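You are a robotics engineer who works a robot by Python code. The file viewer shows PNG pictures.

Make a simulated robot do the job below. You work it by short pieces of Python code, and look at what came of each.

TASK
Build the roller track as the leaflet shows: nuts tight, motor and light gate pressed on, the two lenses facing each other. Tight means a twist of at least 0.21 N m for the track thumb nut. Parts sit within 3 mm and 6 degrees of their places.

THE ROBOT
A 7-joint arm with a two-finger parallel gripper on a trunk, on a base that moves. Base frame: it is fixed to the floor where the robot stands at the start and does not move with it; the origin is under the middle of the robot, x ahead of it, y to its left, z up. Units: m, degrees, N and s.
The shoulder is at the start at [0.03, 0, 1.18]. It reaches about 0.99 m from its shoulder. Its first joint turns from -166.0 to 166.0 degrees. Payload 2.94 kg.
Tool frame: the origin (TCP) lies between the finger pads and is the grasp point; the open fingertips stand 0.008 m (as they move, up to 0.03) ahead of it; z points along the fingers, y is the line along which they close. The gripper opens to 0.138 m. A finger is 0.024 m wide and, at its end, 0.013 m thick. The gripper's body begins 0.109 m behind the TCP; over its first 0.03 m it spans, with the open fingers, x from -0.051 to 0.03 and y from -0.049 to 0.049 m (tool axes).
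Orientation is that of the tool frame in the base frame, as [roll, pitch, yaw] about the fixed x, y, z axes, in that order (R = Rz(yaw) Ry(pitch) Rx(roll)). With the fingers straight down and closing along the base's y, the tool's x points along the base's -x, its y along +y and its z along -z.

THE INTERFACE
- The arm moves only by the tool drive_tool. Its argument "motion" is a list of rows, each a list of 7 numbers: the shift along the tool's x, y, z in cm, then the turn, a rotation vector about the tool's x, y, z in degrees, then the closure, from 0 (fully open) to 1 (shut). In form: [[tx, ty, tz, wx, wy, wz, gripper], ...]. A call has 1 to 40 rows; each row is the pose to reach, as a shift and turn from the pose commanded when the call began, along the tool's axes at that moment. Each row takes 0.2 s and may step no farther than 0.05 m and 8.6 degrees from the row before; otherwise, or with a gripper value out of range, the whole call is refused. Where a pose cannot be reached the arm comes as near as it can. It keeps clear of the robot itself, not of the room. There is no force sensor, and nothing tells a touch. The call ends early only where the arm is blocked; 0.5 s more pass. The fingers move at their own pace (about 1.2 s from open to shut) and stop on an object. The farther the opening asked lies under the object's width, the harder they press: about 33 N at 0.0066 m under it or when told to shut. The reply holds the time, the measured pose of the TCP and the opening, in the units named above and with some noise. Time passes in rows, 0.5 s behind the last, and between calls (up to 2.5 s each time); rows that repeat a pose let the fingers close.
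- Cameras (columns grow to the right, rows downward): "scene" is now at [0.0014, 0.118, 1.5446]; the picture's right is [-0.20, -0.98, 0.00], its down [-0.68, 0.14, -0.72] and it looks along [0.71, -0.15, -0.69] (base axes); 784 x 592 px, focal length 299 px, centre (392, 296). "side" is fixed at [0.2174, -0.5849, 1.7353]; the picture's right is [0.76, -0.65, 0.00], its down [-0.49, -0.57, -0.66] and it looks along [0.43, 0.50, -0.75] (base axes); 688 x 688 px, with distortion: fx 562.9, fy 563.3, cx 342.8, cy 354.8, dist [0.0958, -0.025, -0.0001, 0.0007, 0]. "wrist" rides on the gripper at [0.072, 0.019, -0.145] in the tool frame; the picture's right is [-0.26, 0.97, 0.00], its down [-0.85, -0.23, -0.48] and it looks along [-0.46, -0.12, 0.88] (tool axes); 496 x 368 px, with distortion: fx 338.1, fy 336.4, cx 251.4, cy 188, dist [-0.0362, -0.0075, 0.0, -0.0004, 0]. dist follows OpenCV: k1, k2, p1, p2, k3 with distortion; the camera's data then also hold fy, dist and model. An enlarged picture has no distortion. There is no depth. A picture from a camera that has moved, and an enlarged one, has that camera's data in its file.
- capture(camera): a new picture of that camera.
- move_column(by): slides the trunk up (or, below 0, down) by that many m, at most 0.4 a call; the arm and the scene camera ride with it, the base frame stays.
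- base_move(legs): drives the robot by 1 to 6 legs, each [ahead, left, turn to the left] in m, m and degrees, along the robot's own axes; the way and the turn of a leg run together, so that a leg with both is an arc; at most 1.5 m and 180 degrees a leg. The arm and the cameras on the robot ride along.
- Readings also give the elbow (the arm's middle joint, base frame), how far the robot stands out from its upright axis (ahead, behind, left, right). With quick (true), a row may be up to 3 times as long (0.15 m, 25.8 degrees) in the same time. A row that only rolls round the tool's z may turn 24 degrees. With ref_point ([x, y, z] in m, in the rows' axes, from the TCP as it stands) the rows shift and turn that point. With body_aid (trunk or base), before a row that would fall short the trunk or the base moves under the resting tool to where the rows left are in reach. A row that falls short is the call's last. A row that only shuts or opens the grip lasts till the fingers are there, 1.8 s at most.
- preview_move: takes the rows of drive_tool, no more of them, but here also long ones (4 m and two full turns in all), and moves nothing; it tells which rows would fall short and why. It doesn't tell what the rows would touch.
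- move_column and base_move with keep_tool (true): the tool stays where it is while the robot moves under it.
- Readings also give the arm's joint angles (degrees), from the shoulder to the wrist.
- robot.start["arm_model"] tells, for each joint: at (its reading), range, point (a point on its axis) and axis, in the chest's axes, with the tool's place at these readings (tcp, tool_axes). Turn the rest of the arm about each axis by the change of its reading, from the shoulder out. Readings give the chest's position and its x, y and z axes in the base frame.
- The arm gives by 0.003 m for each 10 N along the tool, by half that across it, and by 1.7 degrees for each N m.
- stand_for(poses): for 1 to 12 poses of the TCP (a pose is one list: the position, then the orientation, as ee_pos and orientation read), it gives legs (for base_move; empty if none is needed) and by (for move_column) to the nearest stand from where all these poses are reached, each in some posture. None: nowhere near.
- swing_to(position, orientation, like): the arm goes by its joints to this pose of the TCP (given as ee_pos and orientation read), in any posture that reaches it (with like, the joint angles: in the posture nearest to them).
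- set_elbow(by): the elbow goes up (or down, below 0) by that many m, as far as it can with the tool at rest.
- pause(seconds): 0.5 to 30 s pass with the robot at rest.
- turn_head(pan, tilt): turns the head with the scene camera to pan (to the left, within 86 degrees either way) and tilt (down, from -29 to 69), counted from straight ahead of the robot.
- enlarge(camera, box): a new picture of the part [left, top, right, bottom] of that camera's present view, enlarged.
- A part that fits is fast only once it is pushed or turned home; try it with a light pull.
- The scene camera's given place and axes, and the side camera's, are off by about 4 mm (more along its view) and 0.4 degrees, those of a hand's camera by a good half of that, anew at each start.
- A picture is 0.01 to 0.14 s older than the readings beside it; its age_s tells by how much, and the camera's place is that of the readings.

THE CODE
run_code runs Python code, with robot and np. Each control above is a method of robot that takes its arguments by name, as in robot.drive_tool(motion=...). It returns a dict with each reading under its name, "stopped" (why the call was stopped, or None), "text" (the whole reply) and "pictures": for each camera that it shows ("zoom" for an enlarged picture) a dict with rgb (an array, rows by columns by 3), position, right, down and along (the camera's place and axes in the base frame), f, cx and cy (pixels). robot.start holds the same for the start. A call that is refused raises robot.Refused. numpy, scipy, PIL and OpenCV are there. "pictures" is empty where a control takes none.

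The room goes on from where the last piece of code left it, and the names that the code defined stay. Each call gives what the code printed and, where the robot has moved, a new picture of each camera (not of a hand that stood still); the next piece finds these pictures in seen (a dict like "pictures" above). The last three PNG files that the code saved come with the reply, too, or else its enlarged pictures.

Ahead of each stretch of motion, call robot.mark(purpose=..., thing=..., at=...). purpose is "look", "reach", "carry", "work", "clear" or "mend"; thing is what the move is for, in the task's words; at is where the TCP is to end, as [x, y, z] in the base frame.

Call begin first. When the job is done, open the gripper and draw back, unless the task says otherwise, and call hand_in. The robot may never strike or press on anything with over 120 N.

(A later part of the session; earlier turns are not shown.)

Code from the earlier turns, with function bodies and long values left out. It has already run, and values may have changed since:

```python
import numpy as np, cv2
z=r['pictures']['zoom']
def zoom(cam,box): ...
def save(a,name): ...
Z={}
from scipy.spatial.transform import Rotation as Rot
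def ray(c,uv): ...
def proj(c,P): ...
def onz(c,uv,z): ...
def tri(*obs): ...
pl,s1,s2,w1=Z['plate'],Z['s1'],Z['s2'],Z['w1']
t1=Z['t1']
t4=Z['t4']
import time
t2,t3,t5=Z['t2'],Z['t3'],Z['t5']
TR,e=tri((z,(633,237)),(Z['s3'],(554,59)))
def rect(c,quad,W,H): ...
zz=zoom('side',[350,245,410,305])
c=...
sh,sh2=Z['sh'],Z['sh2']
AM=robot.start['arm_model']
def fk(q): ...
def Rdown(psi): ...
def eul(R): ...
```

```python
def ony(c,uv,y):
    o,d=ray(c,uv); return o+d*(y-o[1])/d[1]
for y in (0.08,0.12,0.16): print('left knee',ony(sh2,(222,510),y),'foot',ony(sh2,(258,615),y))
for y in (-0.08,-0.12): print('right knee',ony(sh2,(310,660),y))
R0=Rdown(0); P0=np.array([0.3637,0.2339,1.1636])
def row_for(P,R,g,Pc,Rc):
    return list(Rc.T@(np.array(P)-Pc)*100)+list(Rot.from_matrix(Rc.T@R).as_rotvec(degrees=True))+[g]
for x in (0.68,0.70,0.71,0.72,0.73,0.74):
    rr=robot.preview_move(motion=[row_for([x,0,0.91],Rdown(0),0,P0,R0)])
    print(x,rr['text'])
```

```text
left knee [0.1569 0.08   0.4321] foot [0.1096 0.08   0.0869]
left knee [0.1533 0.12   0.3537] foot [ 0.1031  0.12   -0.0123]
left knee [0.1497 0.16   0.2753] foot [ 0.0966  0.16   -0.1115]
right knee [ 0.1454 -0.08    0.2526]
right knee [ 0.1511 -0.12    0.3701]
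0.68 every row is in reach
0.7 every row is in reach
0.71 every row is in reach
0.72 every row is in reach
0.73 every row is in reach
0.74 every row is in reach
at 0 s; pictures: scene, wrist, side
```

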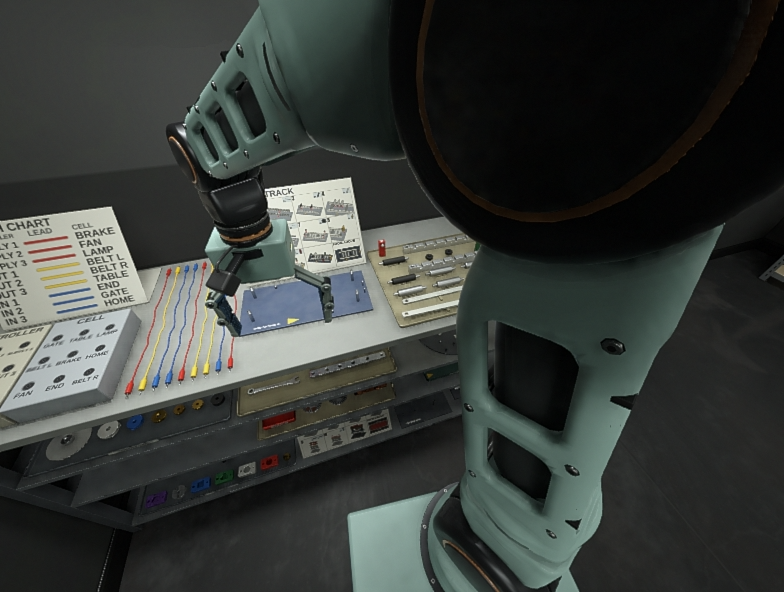

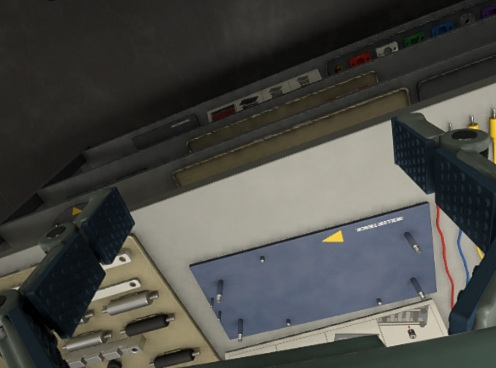

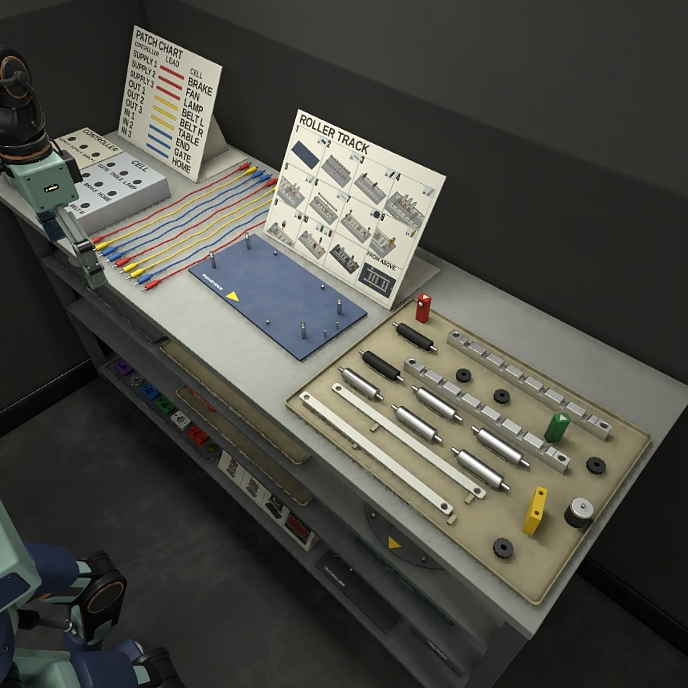

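```python
SZ={'scene':(784,592),'side':(688,688),'wrist':(496,368)}
def mosaic(cam,box=None,k=6):
    W,H=SZ[cam]
    if box is None: box=[0,0,W,H]
    box=[max(0,box[0]),max(0,box[1]),min(W,box[2]),min(H,box[3])]
    w,h=W/k,H/k
    nx=max(1,int(np.ceil((box[2]-box[0]-w)/(w*0.85)))+1); ny=max(1,int(np.ceil((box[3]-box[1]-h)/(h*0.85)))+1)
    xs=np.linspace(box[0],max(box[0],box[2]-w),nx); ys=np.linspace(box[1],max(box[1],box[3]-h),ny)
    tiles=[zoom(cam,[min(x,W-w),min(y,H-h),min(x,W-w)+w,min(y,H-h)+h]) for y in ys for x in xs]
    f=float(np.median([t['f'] for t in tiles]))
    x0=min(-t['cx']*f/t['f'] for t in tiles); y0=min(-t['cy']*f/t['f'] for t in tiles)
    x1=max((t['rgb'].shape[1]-t['cx'])*f/t['f'] for t in tiles); y1=max((t['rgb'].shape[0]-t['cy'])*f/t['f'] for t in tiles)
    WW,HH=int(x1-x0),int(y1-y0)
    acc=np.zeros((HH,WW,3),np.float32); wt=np.zeros((HH,WW),np.float32)
    for t in tiles:
        s=f/t['f']; th,tw=t['rgb'].shape[:2]
        ox,oy=-t['cx']*s-x0,-t['cy']*s-y0
        ix,iy=max(0,int(ox)-1),max(0,int(oy)-1); jx,jy=min(WW,int(ox+tw*s)+2),min(HH,int(oy+th*s)+2)
        M=np.float32([[s,0,ox-ix],[0,s,oy-iy]])
        m=np.outer(np.minimum(np.arange(th),np.arange(th)[::-1]).clip(0,30),np.minimum(np.arange(tw),np.arange(tw)[::-1]).clip(0,30)).astype(np.float32)
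        m=cv2.warpAffine(m,M,(jx-ix,jy-iy)); a=cv2.warpAffine(t['rgb'],M,(jx-ix,jy-iy),flags=cv2.INTER_CUBIC,borderMode=cv2.BORDER_REPLICATE).astype(np.float32)
        acc[iy:jy,ix:jx]+=a*m[...,None]; wt[iy:jy,ix:jx]+=m
    o={kk:tiles[0][kk] for kk in('position','right','down','along')}
    o.update(rgb=(acc/np.maximum(wt,1e-6)[...,None]).clip(0,255).astype(np.uint8),f=f,cx=-x0,cy=-y0,cam=cam)
    return o
t0=time.time()
V={}
V['w0']=mosaic('wrist',[0,150,496,368],k=5); print(time.time()-t0,V['w0']['rgb'].shape)
V['d0']=mosaic('side',[170,100,670,620],k=6); print(time.time()-t0,V['d0']['rgb'].shape)
V['h0']=mosaic('scene',[200,170,480,350],k=6); print(time.time()-t0,V['h0']['rgb'].shape)
save(cv2.resize(V['w0']['rgb'],None,fx=0.4,fy=0.4,interpolation=cv2.INTER_AREA),'a.png')
```

```text
13.014599084854126 (1105, 2500, 3)
47.8655960559845 (3104, 2975, 3)
53.690651178359985 (1079, 1679, 3)
at 0 s; pictures: a.png
```

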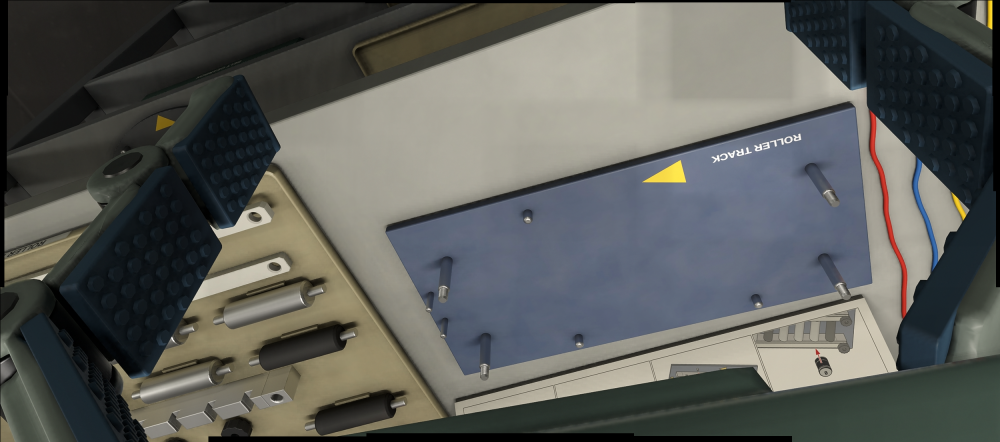

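```python
LOG=[]
def show(r):
    LOG.append({k:v for k,v in r.items() if k!='pictures'})
    print('t',r.get('clock'),'stop',r['stopped'],'P',np.array(r['ee_pos']),'o',r['orientation'],'gap',r['finger_gap'],'\n q',r['joint angles'],'base',r['robot x, y, heading'],'chest',r['chest position'])
    return r
robot.mark(purpose='reach',thing='rail',at=[0.93,-0.291,0.905])
r=show(robot.base_move(legs=[[0.222,-0.24,5.5]]))
print(r['text'])
print({k:{a:b for a,b in v.items() if a!='rgb'} for k,v in r['pictures'].items()})
```

```text
t 2.8 stop None P [0.5731 0.0405 1.1628] o [179.9, 0.1, -174.6] gap 0.1381 
 q [-33.4, 5.8, 1.7, 106.2, -0.2, 68.1, 35.2] base [0.2365, -0.2261, 5.4] chest [0.2317, -0.2273, 1.1793]
clock: 2.8
ee_pos: [0.5731, 0.0405, 1.1628]
orientation: [179.9, 0.1, -174.6]
finger_gap: 0.1381
joint angles: [-33.4, 5.8, 1.7, 106.2, -0.2, 68.1, 35.2]
elbow: [0.3141, -0.1768, 1.5351]
trunk travel left (down, up): [-0.4, 0.054]
robot x, y, heading: [0.2365, -0.2261, 5.4]
stands out: [0.414, 0.283, 0.327, 0.283]
chest position: [0.2317, -0.2273, 1.1793]
chest axes: [[0.9956, 0.0935, 0.0004], [-0.0935, 0.9956, -0.0004], [-0.0005, 0.0004, 1.0]]
head pan, tilt: [-11.8, 43.8]
{}
at 3 s; pictures: scene, wrist, side
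```

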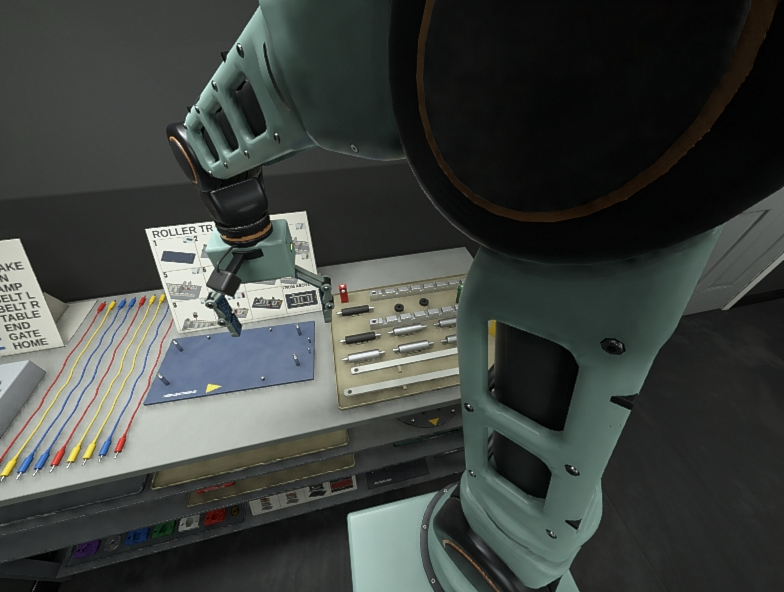

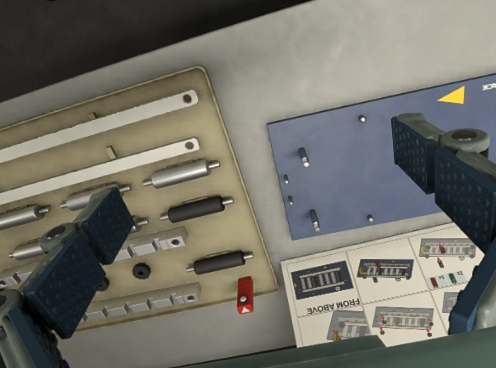

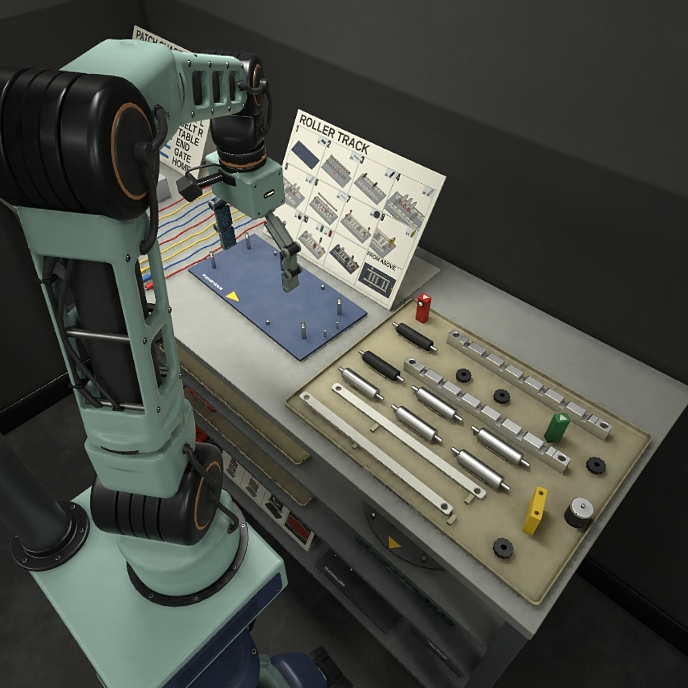

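```python
def camR(c): return np.stack([c['right'],c['down'],c['along']],1)
def rel(r,c):
    R=Rot.from_euler('xyz',r['orientation'],degrees=True).as_matrix()
    return R.T@(c['position']-np.array(r['ee_pos'])), Rot.from_matrix(R.T@camR(c)).as_rotvec(degrees=True)
print(rel(robot.start,robot.start['pictures']['wrist']))
print(rel(r,seen['wrist']))
def chestT(r): return np.array(r['chest position']),np.array(r['chest axes']).T
for rr,pics in((robot.start,robot.start['pictures']),(r,seen)):
    p,R=chestT(rr)
    print('wrist in chest',R.T@(pics['wrist']['position']-p),'scene in chest',R.T@(pics['scene']['position']-p),'ee in chest',R.T@(np.array(rr['ee_pos'])-p))
    print('wrist in scene',camR(pics['scene']).T@(pics['wrist']['position']-pics['scene']['position']),Rot.from_matrix(camR(pics['scene']).T@camR(pics['wrist'])).as_rotvec(degrees=True))
    print(pics['scene']['position'],pics['scene']['right'],pics['scene']['along'])
V['w1']=mosaic('wrist',[0,50,496,368],k=5)
V['h1']=mosaic('scene',[135,205,480,420],k=6)
V['d1']=mosaic('side',[170,120,320,300],k=6)
save(cv2.resize(V['w1']['rgb'],None,fx=0.5,fy=0.5,interpolation=cv2.INTER_AREA),'a.png')
save(cv2.resize(V['h1']['rgb'],None,fx=0.6,fy=0.6,interpolation=cv2.INTER_AREA),'b.png')
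```

```text
(array([ 0.0716,  0.0194, -0.1464]), array([-19.9786, -26.142 , 102.8011]))
(array([ 0.0713,  0.0199, -0.1468]), array([-19.737 , -26.0593, 102.8188]))
wrist in chest [0.2942 0.2525 0.1291] scene in chest [0.0026 0.1182 0.3647] ee in chest [ 0.3656  0.2335 -0.0175]
wrist in scene [-0.1912 -0.0086  0.3492] [  -3.0331  -27.3699 -175.1481]
[0.0014 0.118  1.5446] [-0.2049 -0.9788  0.    ] [ 0.7063 -0.1478 -0.6923]
wrist in chest [0.2934 0.2542 0.1302] scene in chest [0.0024 0.1187 0.3654] ee in chest [ 0.3649  0.2347 -0.0166]
wrist in scene [-0.1923 -0.0083  0.3483] [  -3.1726  -27.3959 -175.1025]
[ 0.2228 -0.1088  1.5446] [-0.1124 -0.9937  0.0003] [ 0.7173 -0.0814 -0.692 ]
at 3 s; pictures: a.png, b.png
```

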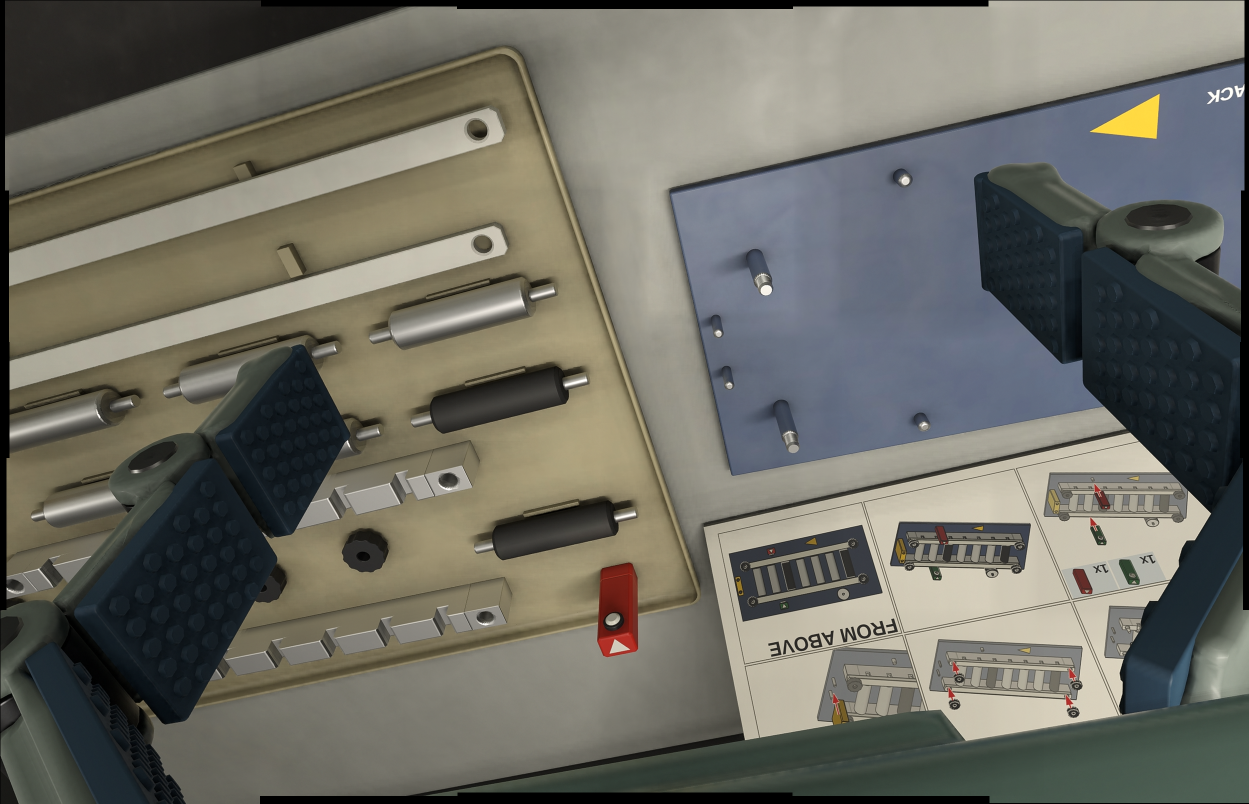

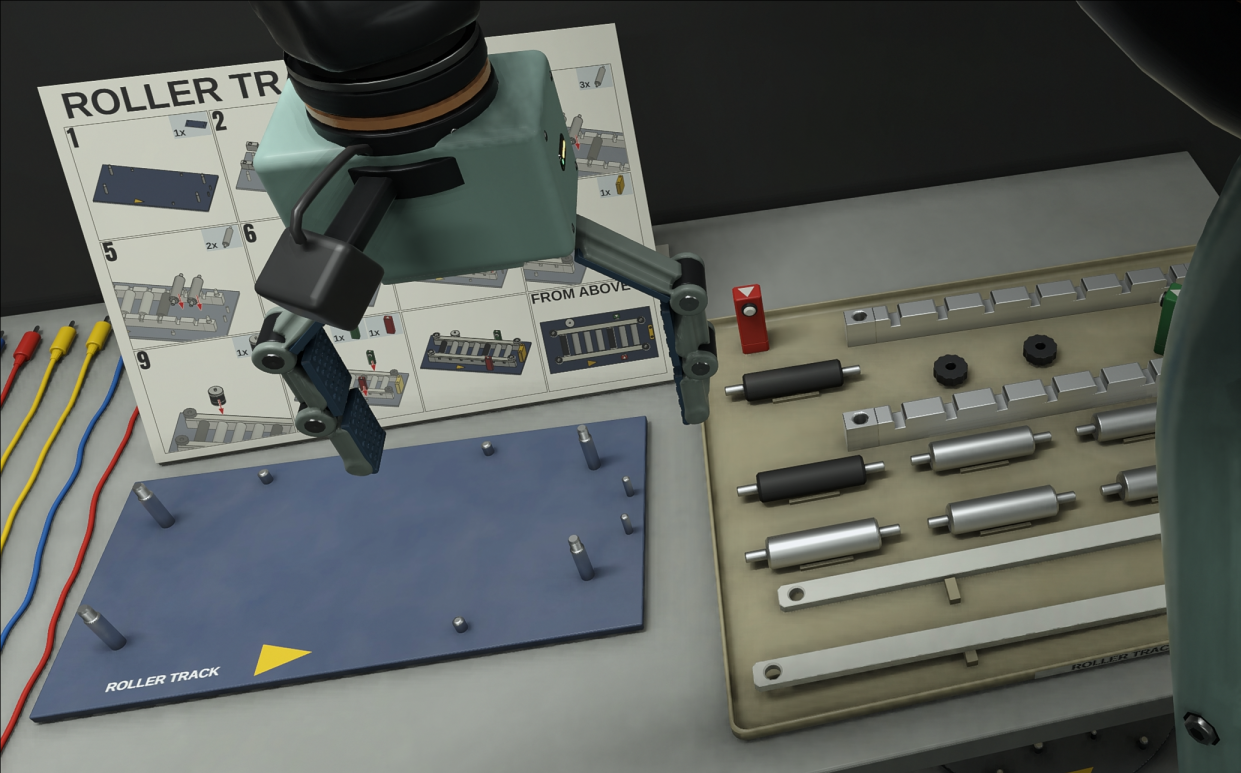

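```python
from scipy.ndimage import map_coordinates, gaussian_filter
def unit(v): v=np.array(v,float); return v/np.linalg.norm(v)
def rv(v): return Rot.from_rotvec(np.radians(v)).as_matrix()
def ortho(M):
    U,_,Vt=np.linalg.svd(M); return U@Vt
PAR={}; PRI={}
def par(n,v,s=None,mean=None):
    v=np.atleast_1d(np.array(v,float)); PAR[n]=v.copy()
    PRI[n]=((v.copy() if mean is None else np.atleast_1d(np.array(mean,float))),None if s is None else np.broadcast_to(np.array(s,float),v.shape).copy())
par('m_side',np.zeros(6),[.003,.003,.005,.3,.3,.3]); par('m_scene',np.zeros(6),[.003,.003,.005,.3,.3,.3]); par('m_wrist',np.zeros(6),[.002,.002,.003,.2,.2,.2])
def addview(n,v):
    V[n]=v; v['name']=n; v['R0']=ortho(camR(v))
    if v['cam']=='wrist': par('v_'+n,np.zeros(6),[.0005]*3+[.08]*3)
    if v['cam']=='scene': par('v_'+n,np.zeros(6),[.0005]*3+[.04]*3)
for n in list(V): addview(n,V[n])
def cam(n,p=None):
    p=PAR if p is None else p
    v=V[n] if isinstance(n,str) else n
    m=p['m_'+v['cam']]
    if 'v_'+v.get('name','') in p: m=m+p['v_'+v['name']]
    R0=v['R0'] if 'R0' in v else ortho(camR(v))
    R=R0@rv(m[3:])
    return dict(position=v['position']+R0@m[:3],right=R[:,0],down=R[:,1],along=R[:,2],f=v['f'],cx=v['cx'],cy=v['cy'],rgb=v['rgb'])
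def planeH(c,O,ex,ey):
    K=np.array([[c['f'],0,c['cx']],[0,c['f'],c['cy']],[0,0,1]]); R=camR(c).T
    return K@R@np.stack([ex,ey,O-c['position']],1)
def rectify(c,O,ex,ey,W,H):
    Hm=planeH(c,O,ex,ey)
    return cv2.warpPerspective(c['rgb'],Hm,(W,H),flags=cv2.INTER_CUBIC|cv2.WARP_INVERSE_MAP),Hm
LBL=np.array([0.8443,0.4489,0.860]); LBR=np.array([0.8877,0.0296,0.861]); LTR=np.array([1.0369,0.047,1.1225])
px=0.0004
lex=unit(LBR-LBL); ley=unit(LBR-LTR); ley=unit(ley-lex*(ley@lex)); LO=LBL-ley*0.31-lex*0.01
ims=[rectify(cam(n),LO,lex*px,ley*px,1120,820)[0] for n in ['d0','h0','h1','w1']]
save(cv2.resize(np.vstack([np.hstack(ims[:2]),np.hstack(ims[2:])]),None,fx=.5,fy=.5,interpolation=cv2.INTER_AREA),'a.png')
```

```text
at 3 s; pictures: a.png
```

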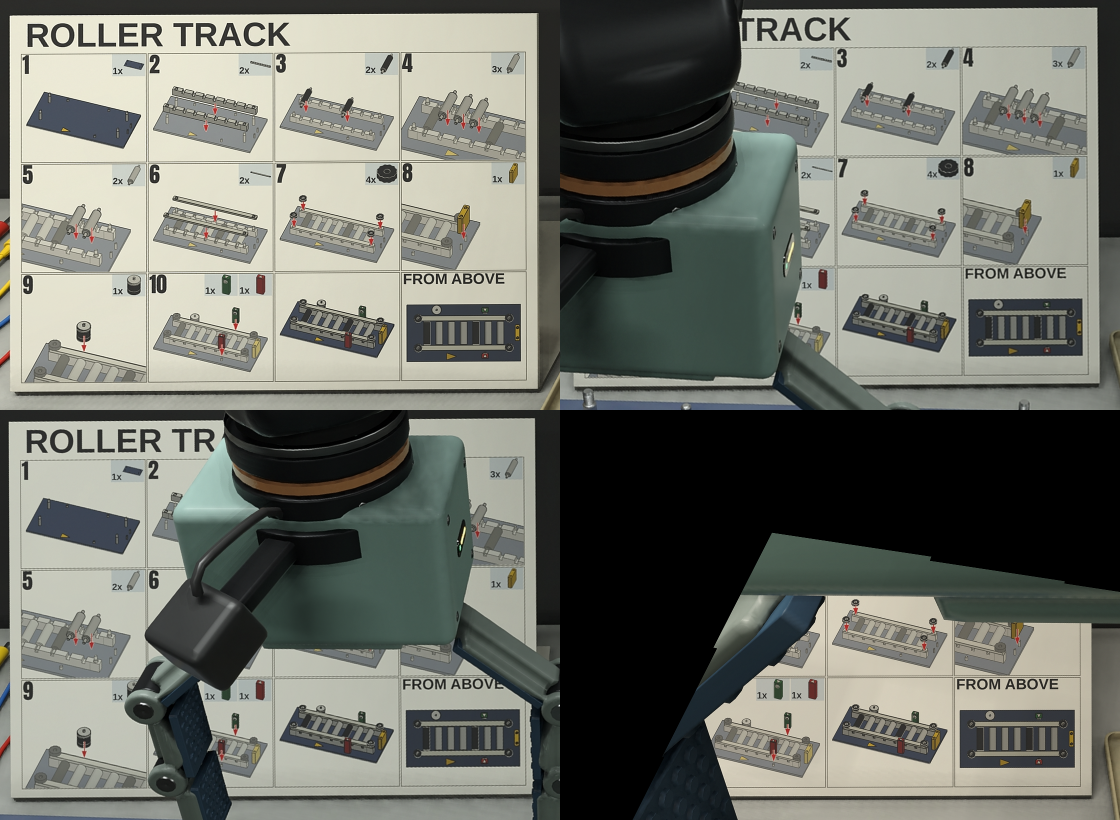

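```python
def projN(c,P):
    X=(P-c['position'])@camR(c); return np.stack([c['f']*X[:,0]/X[:,2]+c['cx'],c['f']*X[:,1]/X[:,2]+c['cy']],1)
def raysN(c,uv):
    return np.stack([(uv[:,0]-c['cx'])/c['f'],(uv[:,1]-c['cy'])/c['f'],np.ones(len(uv))],1)@camR(c).T
ITEMS=[]
par('leaf',[0,0,0],[.02,3,3]); LN=np.cross(lex,ley); LC=LO+lex*0.22+ley*0.16
par('zp',[0.863],0.01)
def leafplane(p):
    n=rv(lex*p['leaf'][1]+ley*p['leaf'][2])@LN; return LC+LN*p['leaf'][0],n
def plateplane(p): return np.array([0,0,p['zp'][0]]),np.array([0,0,1.])
def onplane(c,uv,O,n):
    d=raysN(c,uv); return c['position']+d*(((O-c['position'])@n)/(d@n))[:,None]
def gray(a): return cv2.cvtColor(a,cv2.COLOR_RGB2GRAY).astype(np.float32)
def match_plane(vn,which,search=22,half=20,thr=0.85,ref='d0'):
    if which=='leaf':
        O,n=leafplane(PAR); ex=unit(lex-n*(lex@n)); ey=np.cross(n,ex); O=O-ex*0.21-ey*0.15; W,H=1050,750; pf=leafplane; nmax=90; md=45
    else:
        O,n=plateplane(PAR); ex=np.array([0.06,-0.998,0]); ey=np.array([-0.998,-0.06,0]); O=np.array([0.69,0.43,O[2]]); W,H=520,170; pf=plateplane; nmax=12; md=25
    A,Ha=rectify(cam(ref),O,ex*px,ey*px,W,H); B,Hb=rectify(cam(vn),O,ex*px,ey*px,W,H)
    A=gaussian_filter(gray(A),1.2);B=gaussian_filter(gray(B),1.2)
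    mask=np.zeros((H,W),np.uint8); m=half+search+2; mask[m:H-m,m:W-m]=1
    if which!='leaf':
        mask[:]=0; mask[m:H-m+15,m+40:W-m]=1
    pts=cv2.goodFeaturesToTrack(A,nmax,0.05,md,mask=mask,blockSize=9)[:,0].astype(int)
    Bp=np.pad(B,60,mode='edge'); ua,ub=[],[]
    for x,y in pts:
        T=A[y-half:y+half+1,x-half:x+half+1]; S=Bp[y+60-half-search:y+60+half+search+1,x+60-half-search:x+60+half+search+1]
        if T.shape!=(2*half+1,)*2 or S.std()<3: continue
        C=cv2.matchTemplate(S,T,cv2.TM_CCOEFF_NORMED); j,i=np.unravel_index(C.argmax(),C.shape)
        if C[j,i]<thr or not(0<i<C.shape[1]-1 and 0<j<C.shape[0]-1): continue
        c=C[j-1:j+2,i-1:i+2].astype(float)
        g=np.array([c[1,2]-c[1,0],c[2,1]-c[0,1]])/2; Hs=np.array([[c[1,2]+c[1,0]-2*c[1,1],(c[2,2]+c[0,0]-c[0,2]-c[2,0])/4],[0,c[2,1]+c[0,1]-2*c[1,1]]]);Hs[1,0]=Hs[0,1]
        if np.linalg.eigvalsh(-Hs).min()<0.002: continue
        d=-np.linalg.solve(Hs,g)
        if abs(d).max()>1.2: continue
        a=Ha@[x,y,1]; b=Hb@[x+i-search+d[0],y+j-search+d[1],1]
        ua.append(a[:2]/a[2]); ub.append(b[:2]/b[2])
    ITEMS[:]=[it for it in ITEMS if not(it['view']==vn and it['tag']==which)]
    if len(ua)>=2:
        ua=np.array(ua)
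        ITEMS.append(dict(view=vn,tag=which,fun=lambda p,c,ua=ua:onplane(cam(ref,p),ua,*pf(p)),tgt=np.array(ub),nrm=None,sig=0.7))
    return len(ua)
def resid(it,p,cc=None):
    c=cam(it['view'],p) if cc is None else cc
    d=projN(c,it['fun'](p,c))-it['tgt']
    if it['nrm'] is None: return d.ravel()/it['sig']
    return (d*it['nrm']).sum(1)*it['w']/it['sig']
class Track(dict):
    def __init__(s,d): super().__init__(d); s.used=set()
    def __getitem__(s,k): s.used.add(k); return super().__getitem__(k)
COV={}
def solve(names=None,items=None,iters=6,extra=None):
    items=ITEMS if items is None else items
    items=[it for it in items if 'tgt' in it]
    deps=[]
    for it in items:
        t=Track(PAR); resid(it,t); deps.append(t.used)
    if names is None: names=sorted(set().union(*deps))
    sel=[i for i,d in enumerate(deps) if d&set(names)]
    off={};N=0
    for n in names: off[n]=N;N+=len(PAR[n])
    for _ in range(iters):
        A=np.zeros((N,N));b=np.zeros(N)
        for i in sel:
            it=items[i]; r0=resid(it,PAR); idx=[];J=[]
            for n in deps[i]:
                if n not in off: continue
                for k in range(len(PAR[n])):
                    old=PAR[n][k];PAR[n][k]=old+1e-6;J.append((resid(it,PAR)-r0)/1e-6);PAR[n][k]=old;idx.append(off[n]+k)
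            J=np.array(J).T; w=1/(1+(r0/it.get('c',1.5))**2)
            A[np.ix_(idx,idx)]+=J.T@(J*w[:,None]); b[idx]+=J.T@(w*r0)
        for n in names:
            mu,s=PRI[n]; ii=np.arange(off[n],off[n]+len(mu))
            if s is None: A[ii,ii]+=1e-3
            else: A[ii,ii]+=1/s**2; b[ii]+=(PAR[n]-mu)/s**2
        d=-np.linalg.solve(A,b)
        for n in names: PAR[n]=PAR[n]+d[off[n]:off[n]+len(PAR[n])]
    sd=np.sqrt(np.diag(np.linalg.inv(A)))
    for n in names: COV[n]=sd[off[n]:off[n]+len(PAR[n])]
def report(items=None):
    for it in (ITEMS if items is None else items):
        if 'tgt' in it:
            r_=resid(it,PAR)*it['sig']; print(it['view'],it['tag'],len(r_),'med|r| %.2f'%np.median(abs(r_)),end='; ')
    print()
def pp(*ns):
    for n in ns: print(n,PAR[n],'+-',COV.get(n))
for rep in range(2):
    for vn in ['h0','h1','w0','w1']:
        print(vn,match_plane(vn,'leaf',search=26 if rep==0 else 8),match_plane(vn,'plate',search=26 if rep==0 else 8,half=16),end=' | ')
    for it in ITEMS: it['c']=20
    solve()
    for it in ITEMS: it['c']=1.5
    solve()
report(); pp('m_side','m_scene','m_wrist','leaf','zp','v_w0','v_w1','v_h0','v_h1')
```

```text
h0 53 7 | h1 42 7 | w0 8 7 | w1 32 4 | h0 52 7 | h1 49 7 | w0 2 7 | w1 31 3 | h0 leaf 104 med|r| 0.06; h0 plate 14 med|r| 0.05; h1 leaf 98 med|r| 0.07; h1 plate 14 med|r| 0.08; w0 leaf 4 med|r| 0.17; w0 plate 14 med|r| 0.08; w1 leaf 62 med|r| 0.05; w1 plate 6 med|r| 0.09; 
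m_side [-0.0025 -0.0028  0.0007  0.1255 -0.0796  0.0068] +- [0.0021 0.0019 0.0028 0.1182 0.0947 0.1025]
m_scene [ 0.0008  0.0013 -0.0003 -0.0389 -0.2887  0.1536] +- [0.0017 0.0017 0.0023 0.1212 0.0993 0.0966]
m_wrist [-0.0012  0.0003  0.0021 -0.0271  0.0253 -0.0776] +- [0.0015 0.0016 0.0022 0.1291 0.1157 0.1057]
leaf [-0.0059 -0.1751 -0.3836] +- [0.0027 0.1409 0.1046]
zp [0.8709] +- [0.0025]
v_w0 [ 0.0001  0.     -0.      0.0051  0.0048  0.0014] +- [0.0005 0.0005 0.0005 0.0629 0.0656 0.064 ]
v_w1 [-0.0001 -0.      0.0001 -0.0094 -0.0008 -0.0138] +- [0.0005 0.0005 0.0005 0.0653 0.0653 0.0621]
v_h0 [-0.0001  0.     -0.0001  0.0052 -0.0089 -0.0129] +- [0.0005 0.0005 0.0005 0.0332 0.0341 0.0312]
v_h1 [ 0.0001 -0.      0.0001 -0.0059  0.0038  0.0156] +- [0.0005 0.0005 0.0005 0.0336 0.0343 0.031 ]
at 3 s; pictures: none, as the robot has not moved
```

```python
EZ=np.array([0,0,1.])
def seg(A,B,n=12,m=0.08):
    t=np.linspace(m,1-m,n)[:,None]; return A+(B-A)*t, np.tile(unit(B-A),(n,1))
def basis(nn):
    a=unit(np.cross(nn,[1,0,0]) if abs(nn[0])<0.9 else np.cross(nn,[0,1,0])); return a,np.cross(nn,a)
def circ(C,r,c=None,nn=EZ,n=20,arc=None):
    # arc: (centre angle from the direction to the camera, half width) in degrees
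    if arc is None: a,b=basis(nn); t=np.linspace(0,2*np.pi,n,endpoint=False)
    else:
        d=c['position']-C; a=unit(d-nn*(d@nn)); b=np.cross(nn,a); t=np.radians(arc[0]+np.linspace(-arc[1],arc[1],n))
    return C+r*(np.cos(t)[:,None]*a+np.sin(t)[:,None]*b), -np.sin(t)[:,None]*a+np.cos(t)[:,None]*b
def cyl(A,B,r,c,n=8,sides=(1,-1)):
    ax=unit(B-A); d=c['position']-A; d=d-ax*(d@ax); L=np.linalg.norm(d); a=d/L; b=np.cross(ax,a); cs=r/L; sn=np.sqrt(1-cs*cs)
    return cat(*[seg(A+r*(cs*a+s*sn*b),B+r*(cs*a+s*sn*b),n,0.0) for s in sides])
def cat(*L): return np.vstack([l[0] for l in L]),np.vstack([l[1] for l in L])
def edge(view,tag,geo,sig=1.0,store=None,**kw):
    store=ITEMS if store is None else store
    store[:]=[it for it in store if not(it['view']==view and it['tag']==tag)]
    it=dict(view=view,tag=tag,geo=geo,fun=lambda p,c:geo(p,c)[0],sig=sig,**kw); store.append(it); return it
def snap(it,search=6):
    c=cam(it['view']); P,T=it['geo'](PAR,c); uv=projN(c,P); t=projN(c,P+T*1e-4)-uv; t/=np.linalg.norm(t,axis=1)[:,None]; nr=np.stack([-t[:,1],t[:,0]],1)
    S=int(np.ceil(search))+4; s=np.arange(-S,S+.01,0.5); tt=np.array([-1.5,0,1.5])
    xy=uv[:,None,None,:]+s[None,:,None,None]*nr[:,None,None,:]+tt[None,None,:,None]*t[:,None,None,:]
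    img=c['rgb']
    prof=np.stack([map_coordinates(img[...,k],[xy[...,1],xy[...,0]],order=1,output=np.float32,mode='nearest').mean(2) for k in range(3)],-1)
    g=np.linalg.norm(gaussian_filter(prof,(0,1.8,0),order=(0,1,0)),axis=-1)*2
    pk=np.zeros_like(g); pk[:,1:-1]=g[:,1:-1]*((g[:,1:-1]>=g[:,2:])&(g[:,1:-1]>g[:,:-2]))
    sc=np.sqrt(pk)*np.exp(-0.5*(s/(search*0.8))**2)*(abs(s)<=search)*(pk>it.get('thr',3))
    j=sc.argmax(1).clip(1,len(s)-2); i=np.arange(len(j)); a,b,d=g[i,j-1],g[i,j],g[i,j+1]
    o=s[j]+0.5*np.clip(0.5*(a-d)/np.minimum(a-2*b+d,-1e-6),-1,1)
    ins=(uv[:,0]>8)&(uv[:,1]>8)&(uv[:,0]<img.shape[1]-8)&(uv[:,1]<img.shape[0]-8)
    it['w']=np.clip(b/12,0,1)*(sc.max(1)>0)*ins; it['tgt']=uv+nr*o[:,None]; it['nrm']=nr
def fit(items,names=None,searches=(8,5,3),allitems=None):
    for s in searches:
        for it in items:
            if 'geo' in it: snap(it,s*it.get('ss',1))
        solve(names,items if allitems is None else allitems,iters=3)
def overlay(view,items,box=None,size=420,pad=25,extra=None):
    c=cam(view); its=[it for it in items if it['view']==view]
    U=[projN(c,it['fun'](PAR,c)) for it in its]
    if box is None:
        A=np.vstack(U); lo,hi=A.min(0)-pad,A.max(0)+pad; m=(lo+hi)/2; h=(hi-lo).max()/2; box=[m[0]-h,m[1]-h,m[0]+h,m[1]+h]
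    s=size/(box[2]-box[0]); M=np.float32([[s,0,-box[0]*s],[0,s,-box[1]*s]])
    im=cv2.warpAffine(c['rgb'],M,(size,int((box[3]-box[1])*s)),flags=cv2.INTER_CUBIC if s>0.7 else cv2.INTER_LINEAR).copy()
    for it,u in zip(its,U):
        for k,q in enumerate((u-box[:2])*s):
            ok='w' not in it or it['w'][k]>0
            cv2.circle(im,(int(q[0]*16),int(q[1]*16)),18,(255,0,0) if ok else (255,0,255),-1,cv2.LINE_AA,4)
    if extra is not None:
        for q in (projN(c,extra)-box[:2])*s: cv2.circle(im,(int(q[0]*16),int(q[1]*16)),18,(0,255,0),-1,cv2.LINE_AA,4)
    cv2.putText(im,view,(3,14),0,0.5,(255,255,0),1)
    return im
def sheet(ims,cols=3):
    h=max(i.shape[0] for i in ims);w=max(i.shape[1] for i in ims); rows=-(-len(ims)//cols)
    o=np.zeros((rows*h,cols*w,3),np.uint8)
    for k,i in enumerate(ims): o[(k//cols)*h:(k//cols)*h+i.shape[0],(k%cols)*w:(k%cols)*w+i.shape[1]]=i
    return o
# first guesses by triangulation with the corrected cameras
def fix(zp_,camname):
    d=dict(zp_); d['cam']=camname; return d
def cz(zp_,camname,vn=None):
    d=dict(zp_); d['cam']=camname
    if vn: d['name']=vn
    return cam(d)
plc,s1c,s2c,w1c=cz(pl,'side'),cz(s1,'scene','h0'),cz(s2,'scene','h0'),cz(w1,'wrist','w0')
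for n,o in dict(cFL=((27,238),(110,417),(451,60)),cFR=((412,548),(641,314),(18,176)),cBR=((645,385),(594,159),(91,309)),cBL=((253,114),(131,239),(468,222)),FL=((107,178),(149,318),(433,150)),FR=((422,419),(577,237),(71,238)),BR=((548,337),(555,159),(109,310)),mot=((326,177),(255,220),(362,244)),sf=((498,447),(607,229),(58,249)),sb=((541,418),(599,201),(71,273))).items():
    print(n,tri(*zip((plc,s1c,w1c),o)))
print('green',tri((plc,(490,292)),(w1c,(197,281))),'red',tri((plc,(299,413)),(w1c,(149,165))))
```

```text
cFL (array([0.6185, 0.444 , 0.8693]), [0.1, 0.8, 0.9])
cFR (array([0.6442, 0.0483, 0.8676]), [1.2, 1.0, 0.4])
cBR (array([0.8422, 0.0599, 0.8687]), [0.2, 0.4, 0.3])
cBL (array([0.8161, 0.4574, 0.8694]), [0.3, 1.1, 1.2])
FL (array([0.6698, 0.4088, 0.9146]), [0.5, 0.5, 0.3])
FR (array([0.6885, 0.0902, 0.9156]), [0.3, 1.3, 1.4])
BR (array([0.7921, 0.0963, 0.9144]), [0.4, 0.5, 0.6])
mot (array([0.806 , 0.3516, 0.8802]), [0.1, 0.6, 0.5])
sf (array([0.724 , 0.0632, 0.8891]), [0.2, 0.5, 0.4])
sb (array([0.7597, 0.0651, 0.8892]), [0.2, 0.5, 0.4])
green (array([0.8158, 0.1831, 0.8798]), [0.3, 0.3]) red (array([0.6538, 0.1732, 0.8801]), [0.8, 0.8])
at 3 s; pictures: none, as the robot has not moved
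```

```python
par('pl',[0.7302,0.2524,3.45],[.01,.01,2])        # centre x,y, yaw
par('pld',[0.1,0.2],.003); par('st',[0.051,0.160],.003)
par('sr',[0.005,0.004,0.0028],.001); par('sh',[0.034,0.0455],.004)
par('pm',[0.0815,0.0945],.004); par('pg',[0.0813,-0.074],.004); par('pr',[-0.081,-0.074],.004); par('ps',[0.018,-0.189],.004)
par('pinr',[0.004,0.003],.001); par('pinh',[0.011,0.020],.003); par('pint',[0.0025,0.002],.001)
def PLp(p,u,v,h=0):
    x,y,th=p['pl']; th=np.radians(th); return np.array([x+u*np.cos(th)-v*np.sin(th),y+u*np.sin(th)+v*np.cos(th),p['zp'][0]+h])
SG={'FL':(-1,1),'FR':(-1,-1),'BL':(1,1),'BR':(1,-1)}
def stud(p,n,h=0): return PLp(p,SG[n][0]*p['st'][0],SG[n][1]*p['st'][1],h)
def pin(p,n,h=0):
    if n=='sf': return PLp(p,-p['ps'][0],p['ps'][1],h)
    if n=='sb': return PLp(p,p['ps'][0],p['ps'][1],h)
    return PLp(p,*p[n],h)
def add_stud(v,n,parts='abc',store=None):
    o=[]
    if 'a' in parts: o.append(edge(v,n+'a',lambda p,c:cyl(stud(p,n,0.003),stud(p,n,0.031),p['sr'][0],c,n=8),store=store))
    if 'b' in parts: o.append(edge(v,n+'b',lambda p,c:cyl(stud(p,n,0.0385),stud(p,n,0.043),p['sr'][1],c,n=3),store=store))
    if 'c' in parts: o.append(edge(v,n+'c',lambda p,c:circ(stud(p,n,0),p['sr'][0],c,n=6,arc=(0,60)),store=store))
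    return o
def add_pin(v,n,store=None):
    k=1 if n[0]=='s' else 0
    return [edge(v,n+'a',lambda p,c:cat(cyl(pin(p,n,0.001),pin(p,n,[0.008,0.017][k]),p['pinr'][k],c,n=[3,5][k]),circ(pin(p,n,0),p['pinr'][k],c,n=5,arc=(0,60))),store=store)]
new=[]
vis={'d0':'FL FR BL BR pm pg pr sf sb','h0':'FL FR BL BR pm sf sb','h1':'FL FR BL BR pm pg pr sf sb','w0':'FL FR BL BR pm pg pr sf sb','w1':'FR BR pg pr sf sb'}
for v,ns in vis.items():
    for n in ns.split(): new+= add_stud(v,n) if n in SG else add_pin(v,n)
fit(new,allitems=ITEMS,searches=(7,4,3))
pp('m_side','m_scene','m_wrist','zp','pl','st','sr','pm','pg','pr','ps','pinr')
ims=[]
for n in ['FL','FR','BR','pg']:
    for v in ['d0','h1','w0','w1']:
        its=[it for it in new if it['view']==v and it['tag'][:2]==n]
        ims.append(overlay(v,its,size=260) if its else np.zeros((260,260,3),np.uint8))
save(sheet(ims,4),'a.png')
```

```text
m_side [-0.0033 -0.0022  0.0025  0.2152 -0.0712 -0.0219] +- [0.0019 0.0017 0.0026 0.0413 0.065  0.0699]
m_scene [ 0.001   0.0015  0.0004  0.0116 -0.349   0.1881] +- [0.0016 0.0016 0.0022 0.0614 0.072  0.0699]
m_wrist [-0.0013  0.0007  0.0015 -0.0479  0.0623 -0.0873] +- [0.0015 0.0015 0.0021 0.0739 0.0744 0.0896]
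zp [0.8725] +- [0.0022]
pl [0.7296 0.2523 3.4829] +- [0.0018 0.0016 0.089 ]
st [0.0518 0.1592] +- [0.0001 0.0003]
sr [0.0049 0.0039 0.0028] +- [0.    0.    0.001]
pm [0.0817 0.0946] +- [0.0002 0.0002]
pg [ 0.0807 -0.0746] +- [0.0002 0.0002]
pr [-0.0806 -0.0746] +- [0.0002 0.0002]
ps [ 0.0179 -0.188 ] +- [0.0001 0.0004]
pinr [0.004  0.0029] +- [0. 0.]
at 3 s; pictures: a.png
```

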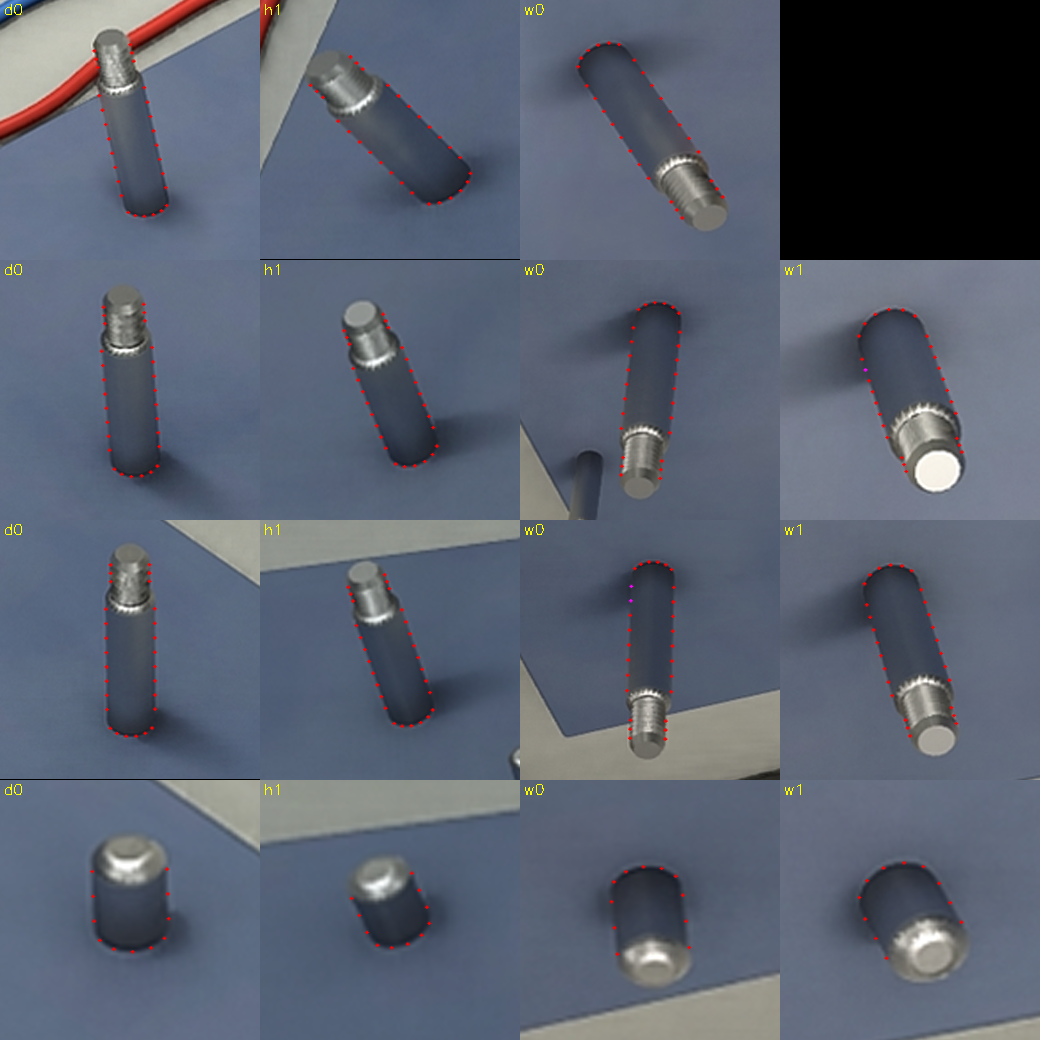

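```python
for v,ns in vis.items():
    for n in ns.split():
        if n in SG and v in('w1','h1','w0'): new.append(edge(v,n+'t',lambda p,c,n=n:circ(stud(p,n,p['sh'][1]),p['sr'][2],c,n=10)))
t1c,t2c,t3c,t4c,t5c=[cz(t,'side') for t in (t1,t2,t3,t4,t5)]
a_,e=tri((t1c,(436,312)),(s2c,(308,122)));print(a_,e)
b_,e=tri((t1c,(187,465)),(s2c,(336,210)));print(b_,e)
zr=(a_[2]+b_[2])/2
def pose2(A,B): # A left, B right
    m=(A+B)/2; d=A-B; return [m[0],m[1],np.degrees(np.arctan2(-d[0],d[1]))]
par('railA',pose2(a_,onz(t2c,(591,255),zr)),[.01,.01,2]); par('railB',pose2(b_,onz(t2c,(357,443),zr)),[.01,.01,2])
par('zt',[zr-0.028],0.005); par('raild',[0.011,0.171,0.028,0.0068],.002)
def frame2(q,z):
    th=np.radians(q[2]); return np.array([q[0],q[1],z]),np.array([[np.cos(th),-np.sin(th),0],[np.sin(th),np.cos(th),0],[0,0,1]])
def rail_geo(F,s,what):
    # F(p)->(origin at the bottom middle, R); s=+1 left end
    def g(p,c):
        O,R=F(p); w,L,h,rh=p['raild']; W=lambda x,y,z:O+R@np.array([x,y,z]); o=[]
        if 'h' in what: o.append(circ(W(0,s*p['st'][1],h),rh,c,nn=R[:,2],n=14))
        if 't' in what: o+=[seg(W(-w,s*L,h),W(w,s*L,h),5,.15),seg(W(-w,s*L,h),W(-w,s*(L-0.022),h),5,.15),seg(W(w,s*L,h),W(w,s*(L-0.022),h),5,.15)]
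        if 'b' in what: o+=[seg(W(-w,s*L,0),W(-w,s*(L-0.04),0),6,.1),seg(W(-w,s*L,0),W(-w,s*L,h),5,.15)]
        return cat(*o)
    return g
new2=[]
for rn in('railA','railB'):
    F=lambda p,rn=rn:frame2(p[rn],p['zt'][0])
    for v in('d0','h0','h1','w1'): new2.append(edge(v,rn+'L',rail_geo(F,1,'htb')))
    new2.append(edge('d0',rn+'R',rail_geo(F,-1,'htb')))
fit(new2,names=['railA','railB','zt','raild'],searches=(8,6,4))
fit(new+new2,allitems=ITEMS,searches=(3,3))
pp('m_side','m_scene','m_wrist','zp','zt','pl','st','sr','sh','railA','railB','raild')
save(sheet([overlay(it['view'],[it],size=260) for it in new2],5),'a.png')
```

```text
[ 0.9161 -0.1246  0.8945] [0.8, 0.8]
[ 0.7963 -0.1175  0.8949] [0.8, 0.8]
m_side [-0.0033 -0.0023  0.0024  0.2007 -0.0702 -0.0148] +- [0.0018 0.0016 0.0024 0.0336 0.0616 0.0664]
m_scene [ 0.001   0.0014  0.0004  0.0013 -0.3412  0.1772] +- [0.0016 0.0015 0.0021 0.0506 0.0697 0.067 ]
m_wrist [-0.0013  0.0007  0.0015 -0.0342  0.0559 -0.0878] +- [0.0014 0.0014 0.002  0.0659 0.0699 0.088 ]
zp [0.8723] +- [0.002]
zt [0.8665] +- [0.002]
pl [0.7295 0.2523 3.4802] +- [0.0017 0.0015 0.0858]
st [0.0518 0.1592] +- [0.0001 0.0003]
sr [0.0049 0.0039 0.0029] +- [0. 0. 0.]
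sh [0.034 0.046] +- [0.004  0.0001]
railA [ 0.9307 -0.283   5.0342] +- [0.0019 0.0018 0.0895]
railB [ 0.8148 -0.2753  6.5086] +- [0.0018 0.0017 0.0892]
raild [0.0091 0.1718 0.0273 0.0063] +- [0.0001 0.0003 0.0001 0.    ]
at 3 s; pictures: a.png
```

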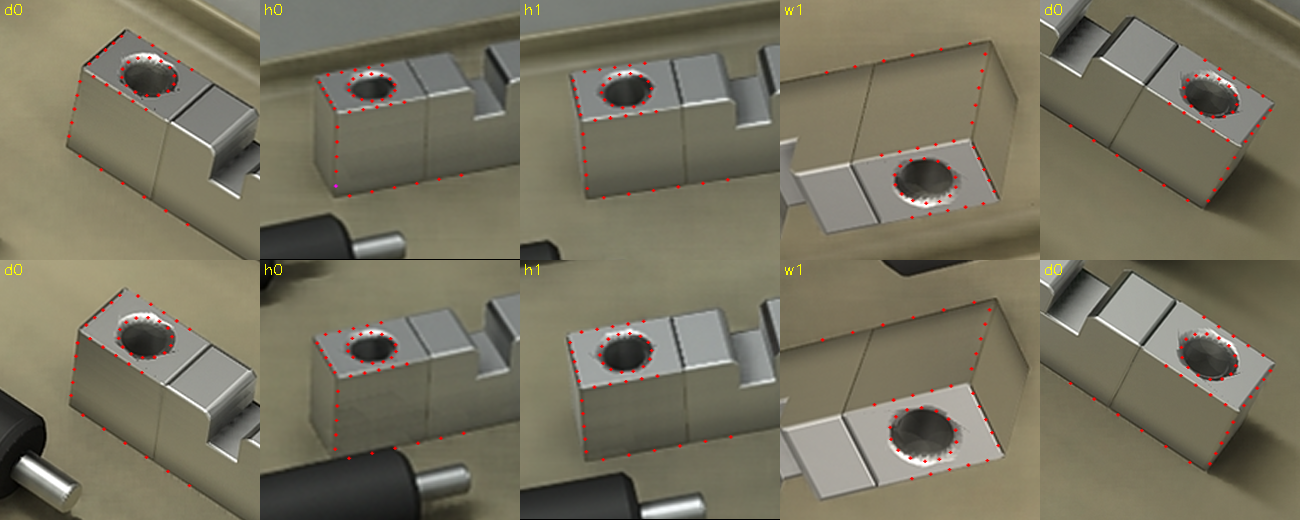

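```python
from scipy.spatial.transform import Slerp
for it in list(new2):
    rn=it['tag'][:5]; F=lambda p,rn=rn:frame2(p[rn],p['zt'][0])
    new2[new2.index(it)]=edge(it['view'],it['tag'],rail_geo(F,1 if it['tag'][-1]=='L' else -1,'tb'))
fit(new2,allitems=ITEMS,searches=(3,3)); pp('raild','zt','railA')
def meas(r): return np.array(r['ee_pos']),Rot.from_euler('xyz',r['orientation'],degrees=True).as_matrix()
ST={}
ST['P'],ST['R']=np.array([0.5733,0.0400,1.1632]),Rdown(5.35); ST['g']=0.0
def G(gap): return float(np.clip(1-gap/0.138,0,1))
def plan(wps,vmax=0.04,wmax=7.5,blend=0.03,gwin=(0.0,1.0),nmin=1,ease=True):
    # wps: list of (P,R,g); returns world rows along a path with rounded corners
    K=[(ST['P'],ST['R'],ST['g'])]+[(np.array(P,float),R,g) for P,R,g in wps]
    L=[max(np.linalg.norm(b[0]-a[0])/vmax,np.degrees(Rot.from_matrix(a[1].T@b[1]).magnitude())/wmax,1e-4) for a,b in zip(K[:-1],K[1:])]
    S=np.r_[0,np.cumsum(L)]; Ps=np.array([k[0] for k in K]); sl=Slerp(S,Rot.from_matrix([k[1] for k in K])); gs=[k[2] for k in K]
    def pos(s):
        P=np.array([np.interp(s,S,Ps[:,i]) for i in range(3)])
        for j in range(1,len(K)-1):
            v0=(Ps[j]-Ps[j-1])/L[j-1]; v1=(Ps[j+1]-Ps[j])/L[j]
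            b=min(blend/max(np.linalg.norm(v0),np.linalg.norm(v1),1e-6),0.5*L[j-1],0.5*L[j])
            if abs(s-S[j])<b: P=P+(v1-v0)*(b-abs(s-S[j]))**2/(4*b)
        return P
    T=S[-1]; ta=min(2.0,max(T,0.5)) if ease else 0; n=max(nmin,int(np.ceil(T+ta-1e-6)))
    t=np.linspace(0,1,2001); a=min(0.5,ta/n) if ease else 0
    vel=np.minimum(1,np.minimum(t,1-t)/a) if a>0 else np.ones_like(t); cs=np.cumsum(vel); cs=(cs-cs[0])/(cs[-1]-cs[0])
    ss=np.interp(np.arange(1,n+1)/n,t,cs)*T
    return [(pos(s),sl(min(s,T)).as_matrix(),float(np.interp(s,S,gs))) for s in ss]
def drive(rows,quiet=False,preview=False,**kw):
    mot=[[round(float(x),4) for x in row_for(P,R,g,ST['P'],ST['R'])] for P,R,g in rows]
    if preview: return robot.preview_move(motion=mot)['text']
    r=robot.drive_tool(motion=mot,**kw)
    if r['stopped']: print('STOPPED',r['text'])
    ST['P'],ST['R'],ST['g']=rows[-1]; ST['last']=r
    P,R=meas(r); ST['dP']=P-ST['P']; ST['dR']=Rot.from_matrix(R@ST['R'].T).as_rotvec(degrees=True)
    LOG.append({**{k:v for k,v in r.items() if k!='pictures'},'cmdP':ST['P'],'cmdR':ST['R'],'wc':{a:b for a,b in r['pictures'].get('wrist',{}).items() if a!='rgb'}})
    if not quiet: print('t %.1f'%r['clock'],'P',P,'dP mm',np.round(ST['dP']*1000,1),'dR',np.round(ST['dR'],2),'gap',r['finger_gap'],'q',r['joint angles'],'chestz',r['chest position'][2])
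    return r
def go(*wps,**kw):
    k2={k:kw.pop(k) for k in('quiet','preview') if k in kw}
    return drive(plan(list(wps),**kw),**k2)
def grip(g,**kw): return drive([(ST['P'],ST['R'],g)],**kw)
A=PAR['railA']; Rg=Rdown(90+A[2])
tgt=np.array([A[0],A[1],0.985])
rows=plan([(tgt+[-0.04,0.03,0.05],Rg,G(0.04)),(tgt,Rg,G(0.04))])
print(len(rows),drive(rows,preview=True))
robot.mark(purpose='reach',thing='rail',at=[float(A[0]),float(A[1]),0.903])
r=drive(rows)
```

```text
raild [0.0091 0.1717 0.0274 0.0068] +- [0.0001 0.0003 0.0001 0.002 ]
zt [0.8665] +- [0.002]
railA [ 0.9306 -0.2829  5.0474] +- [0.0019 0.0018 0.0907]
16 every row is in reach
t 6.5 P [ 0.9312 -0.2816  0.9855] dP mm [0.6 1.3 0.5] dR [0.2  0.02 0.05] gap 0.0399 q [12.1, 59.4, 4.3, 48.9, -3.8, 71.9, -98.5] chestz 1.179
at 6 s; pictures: scene, wrist, side
```

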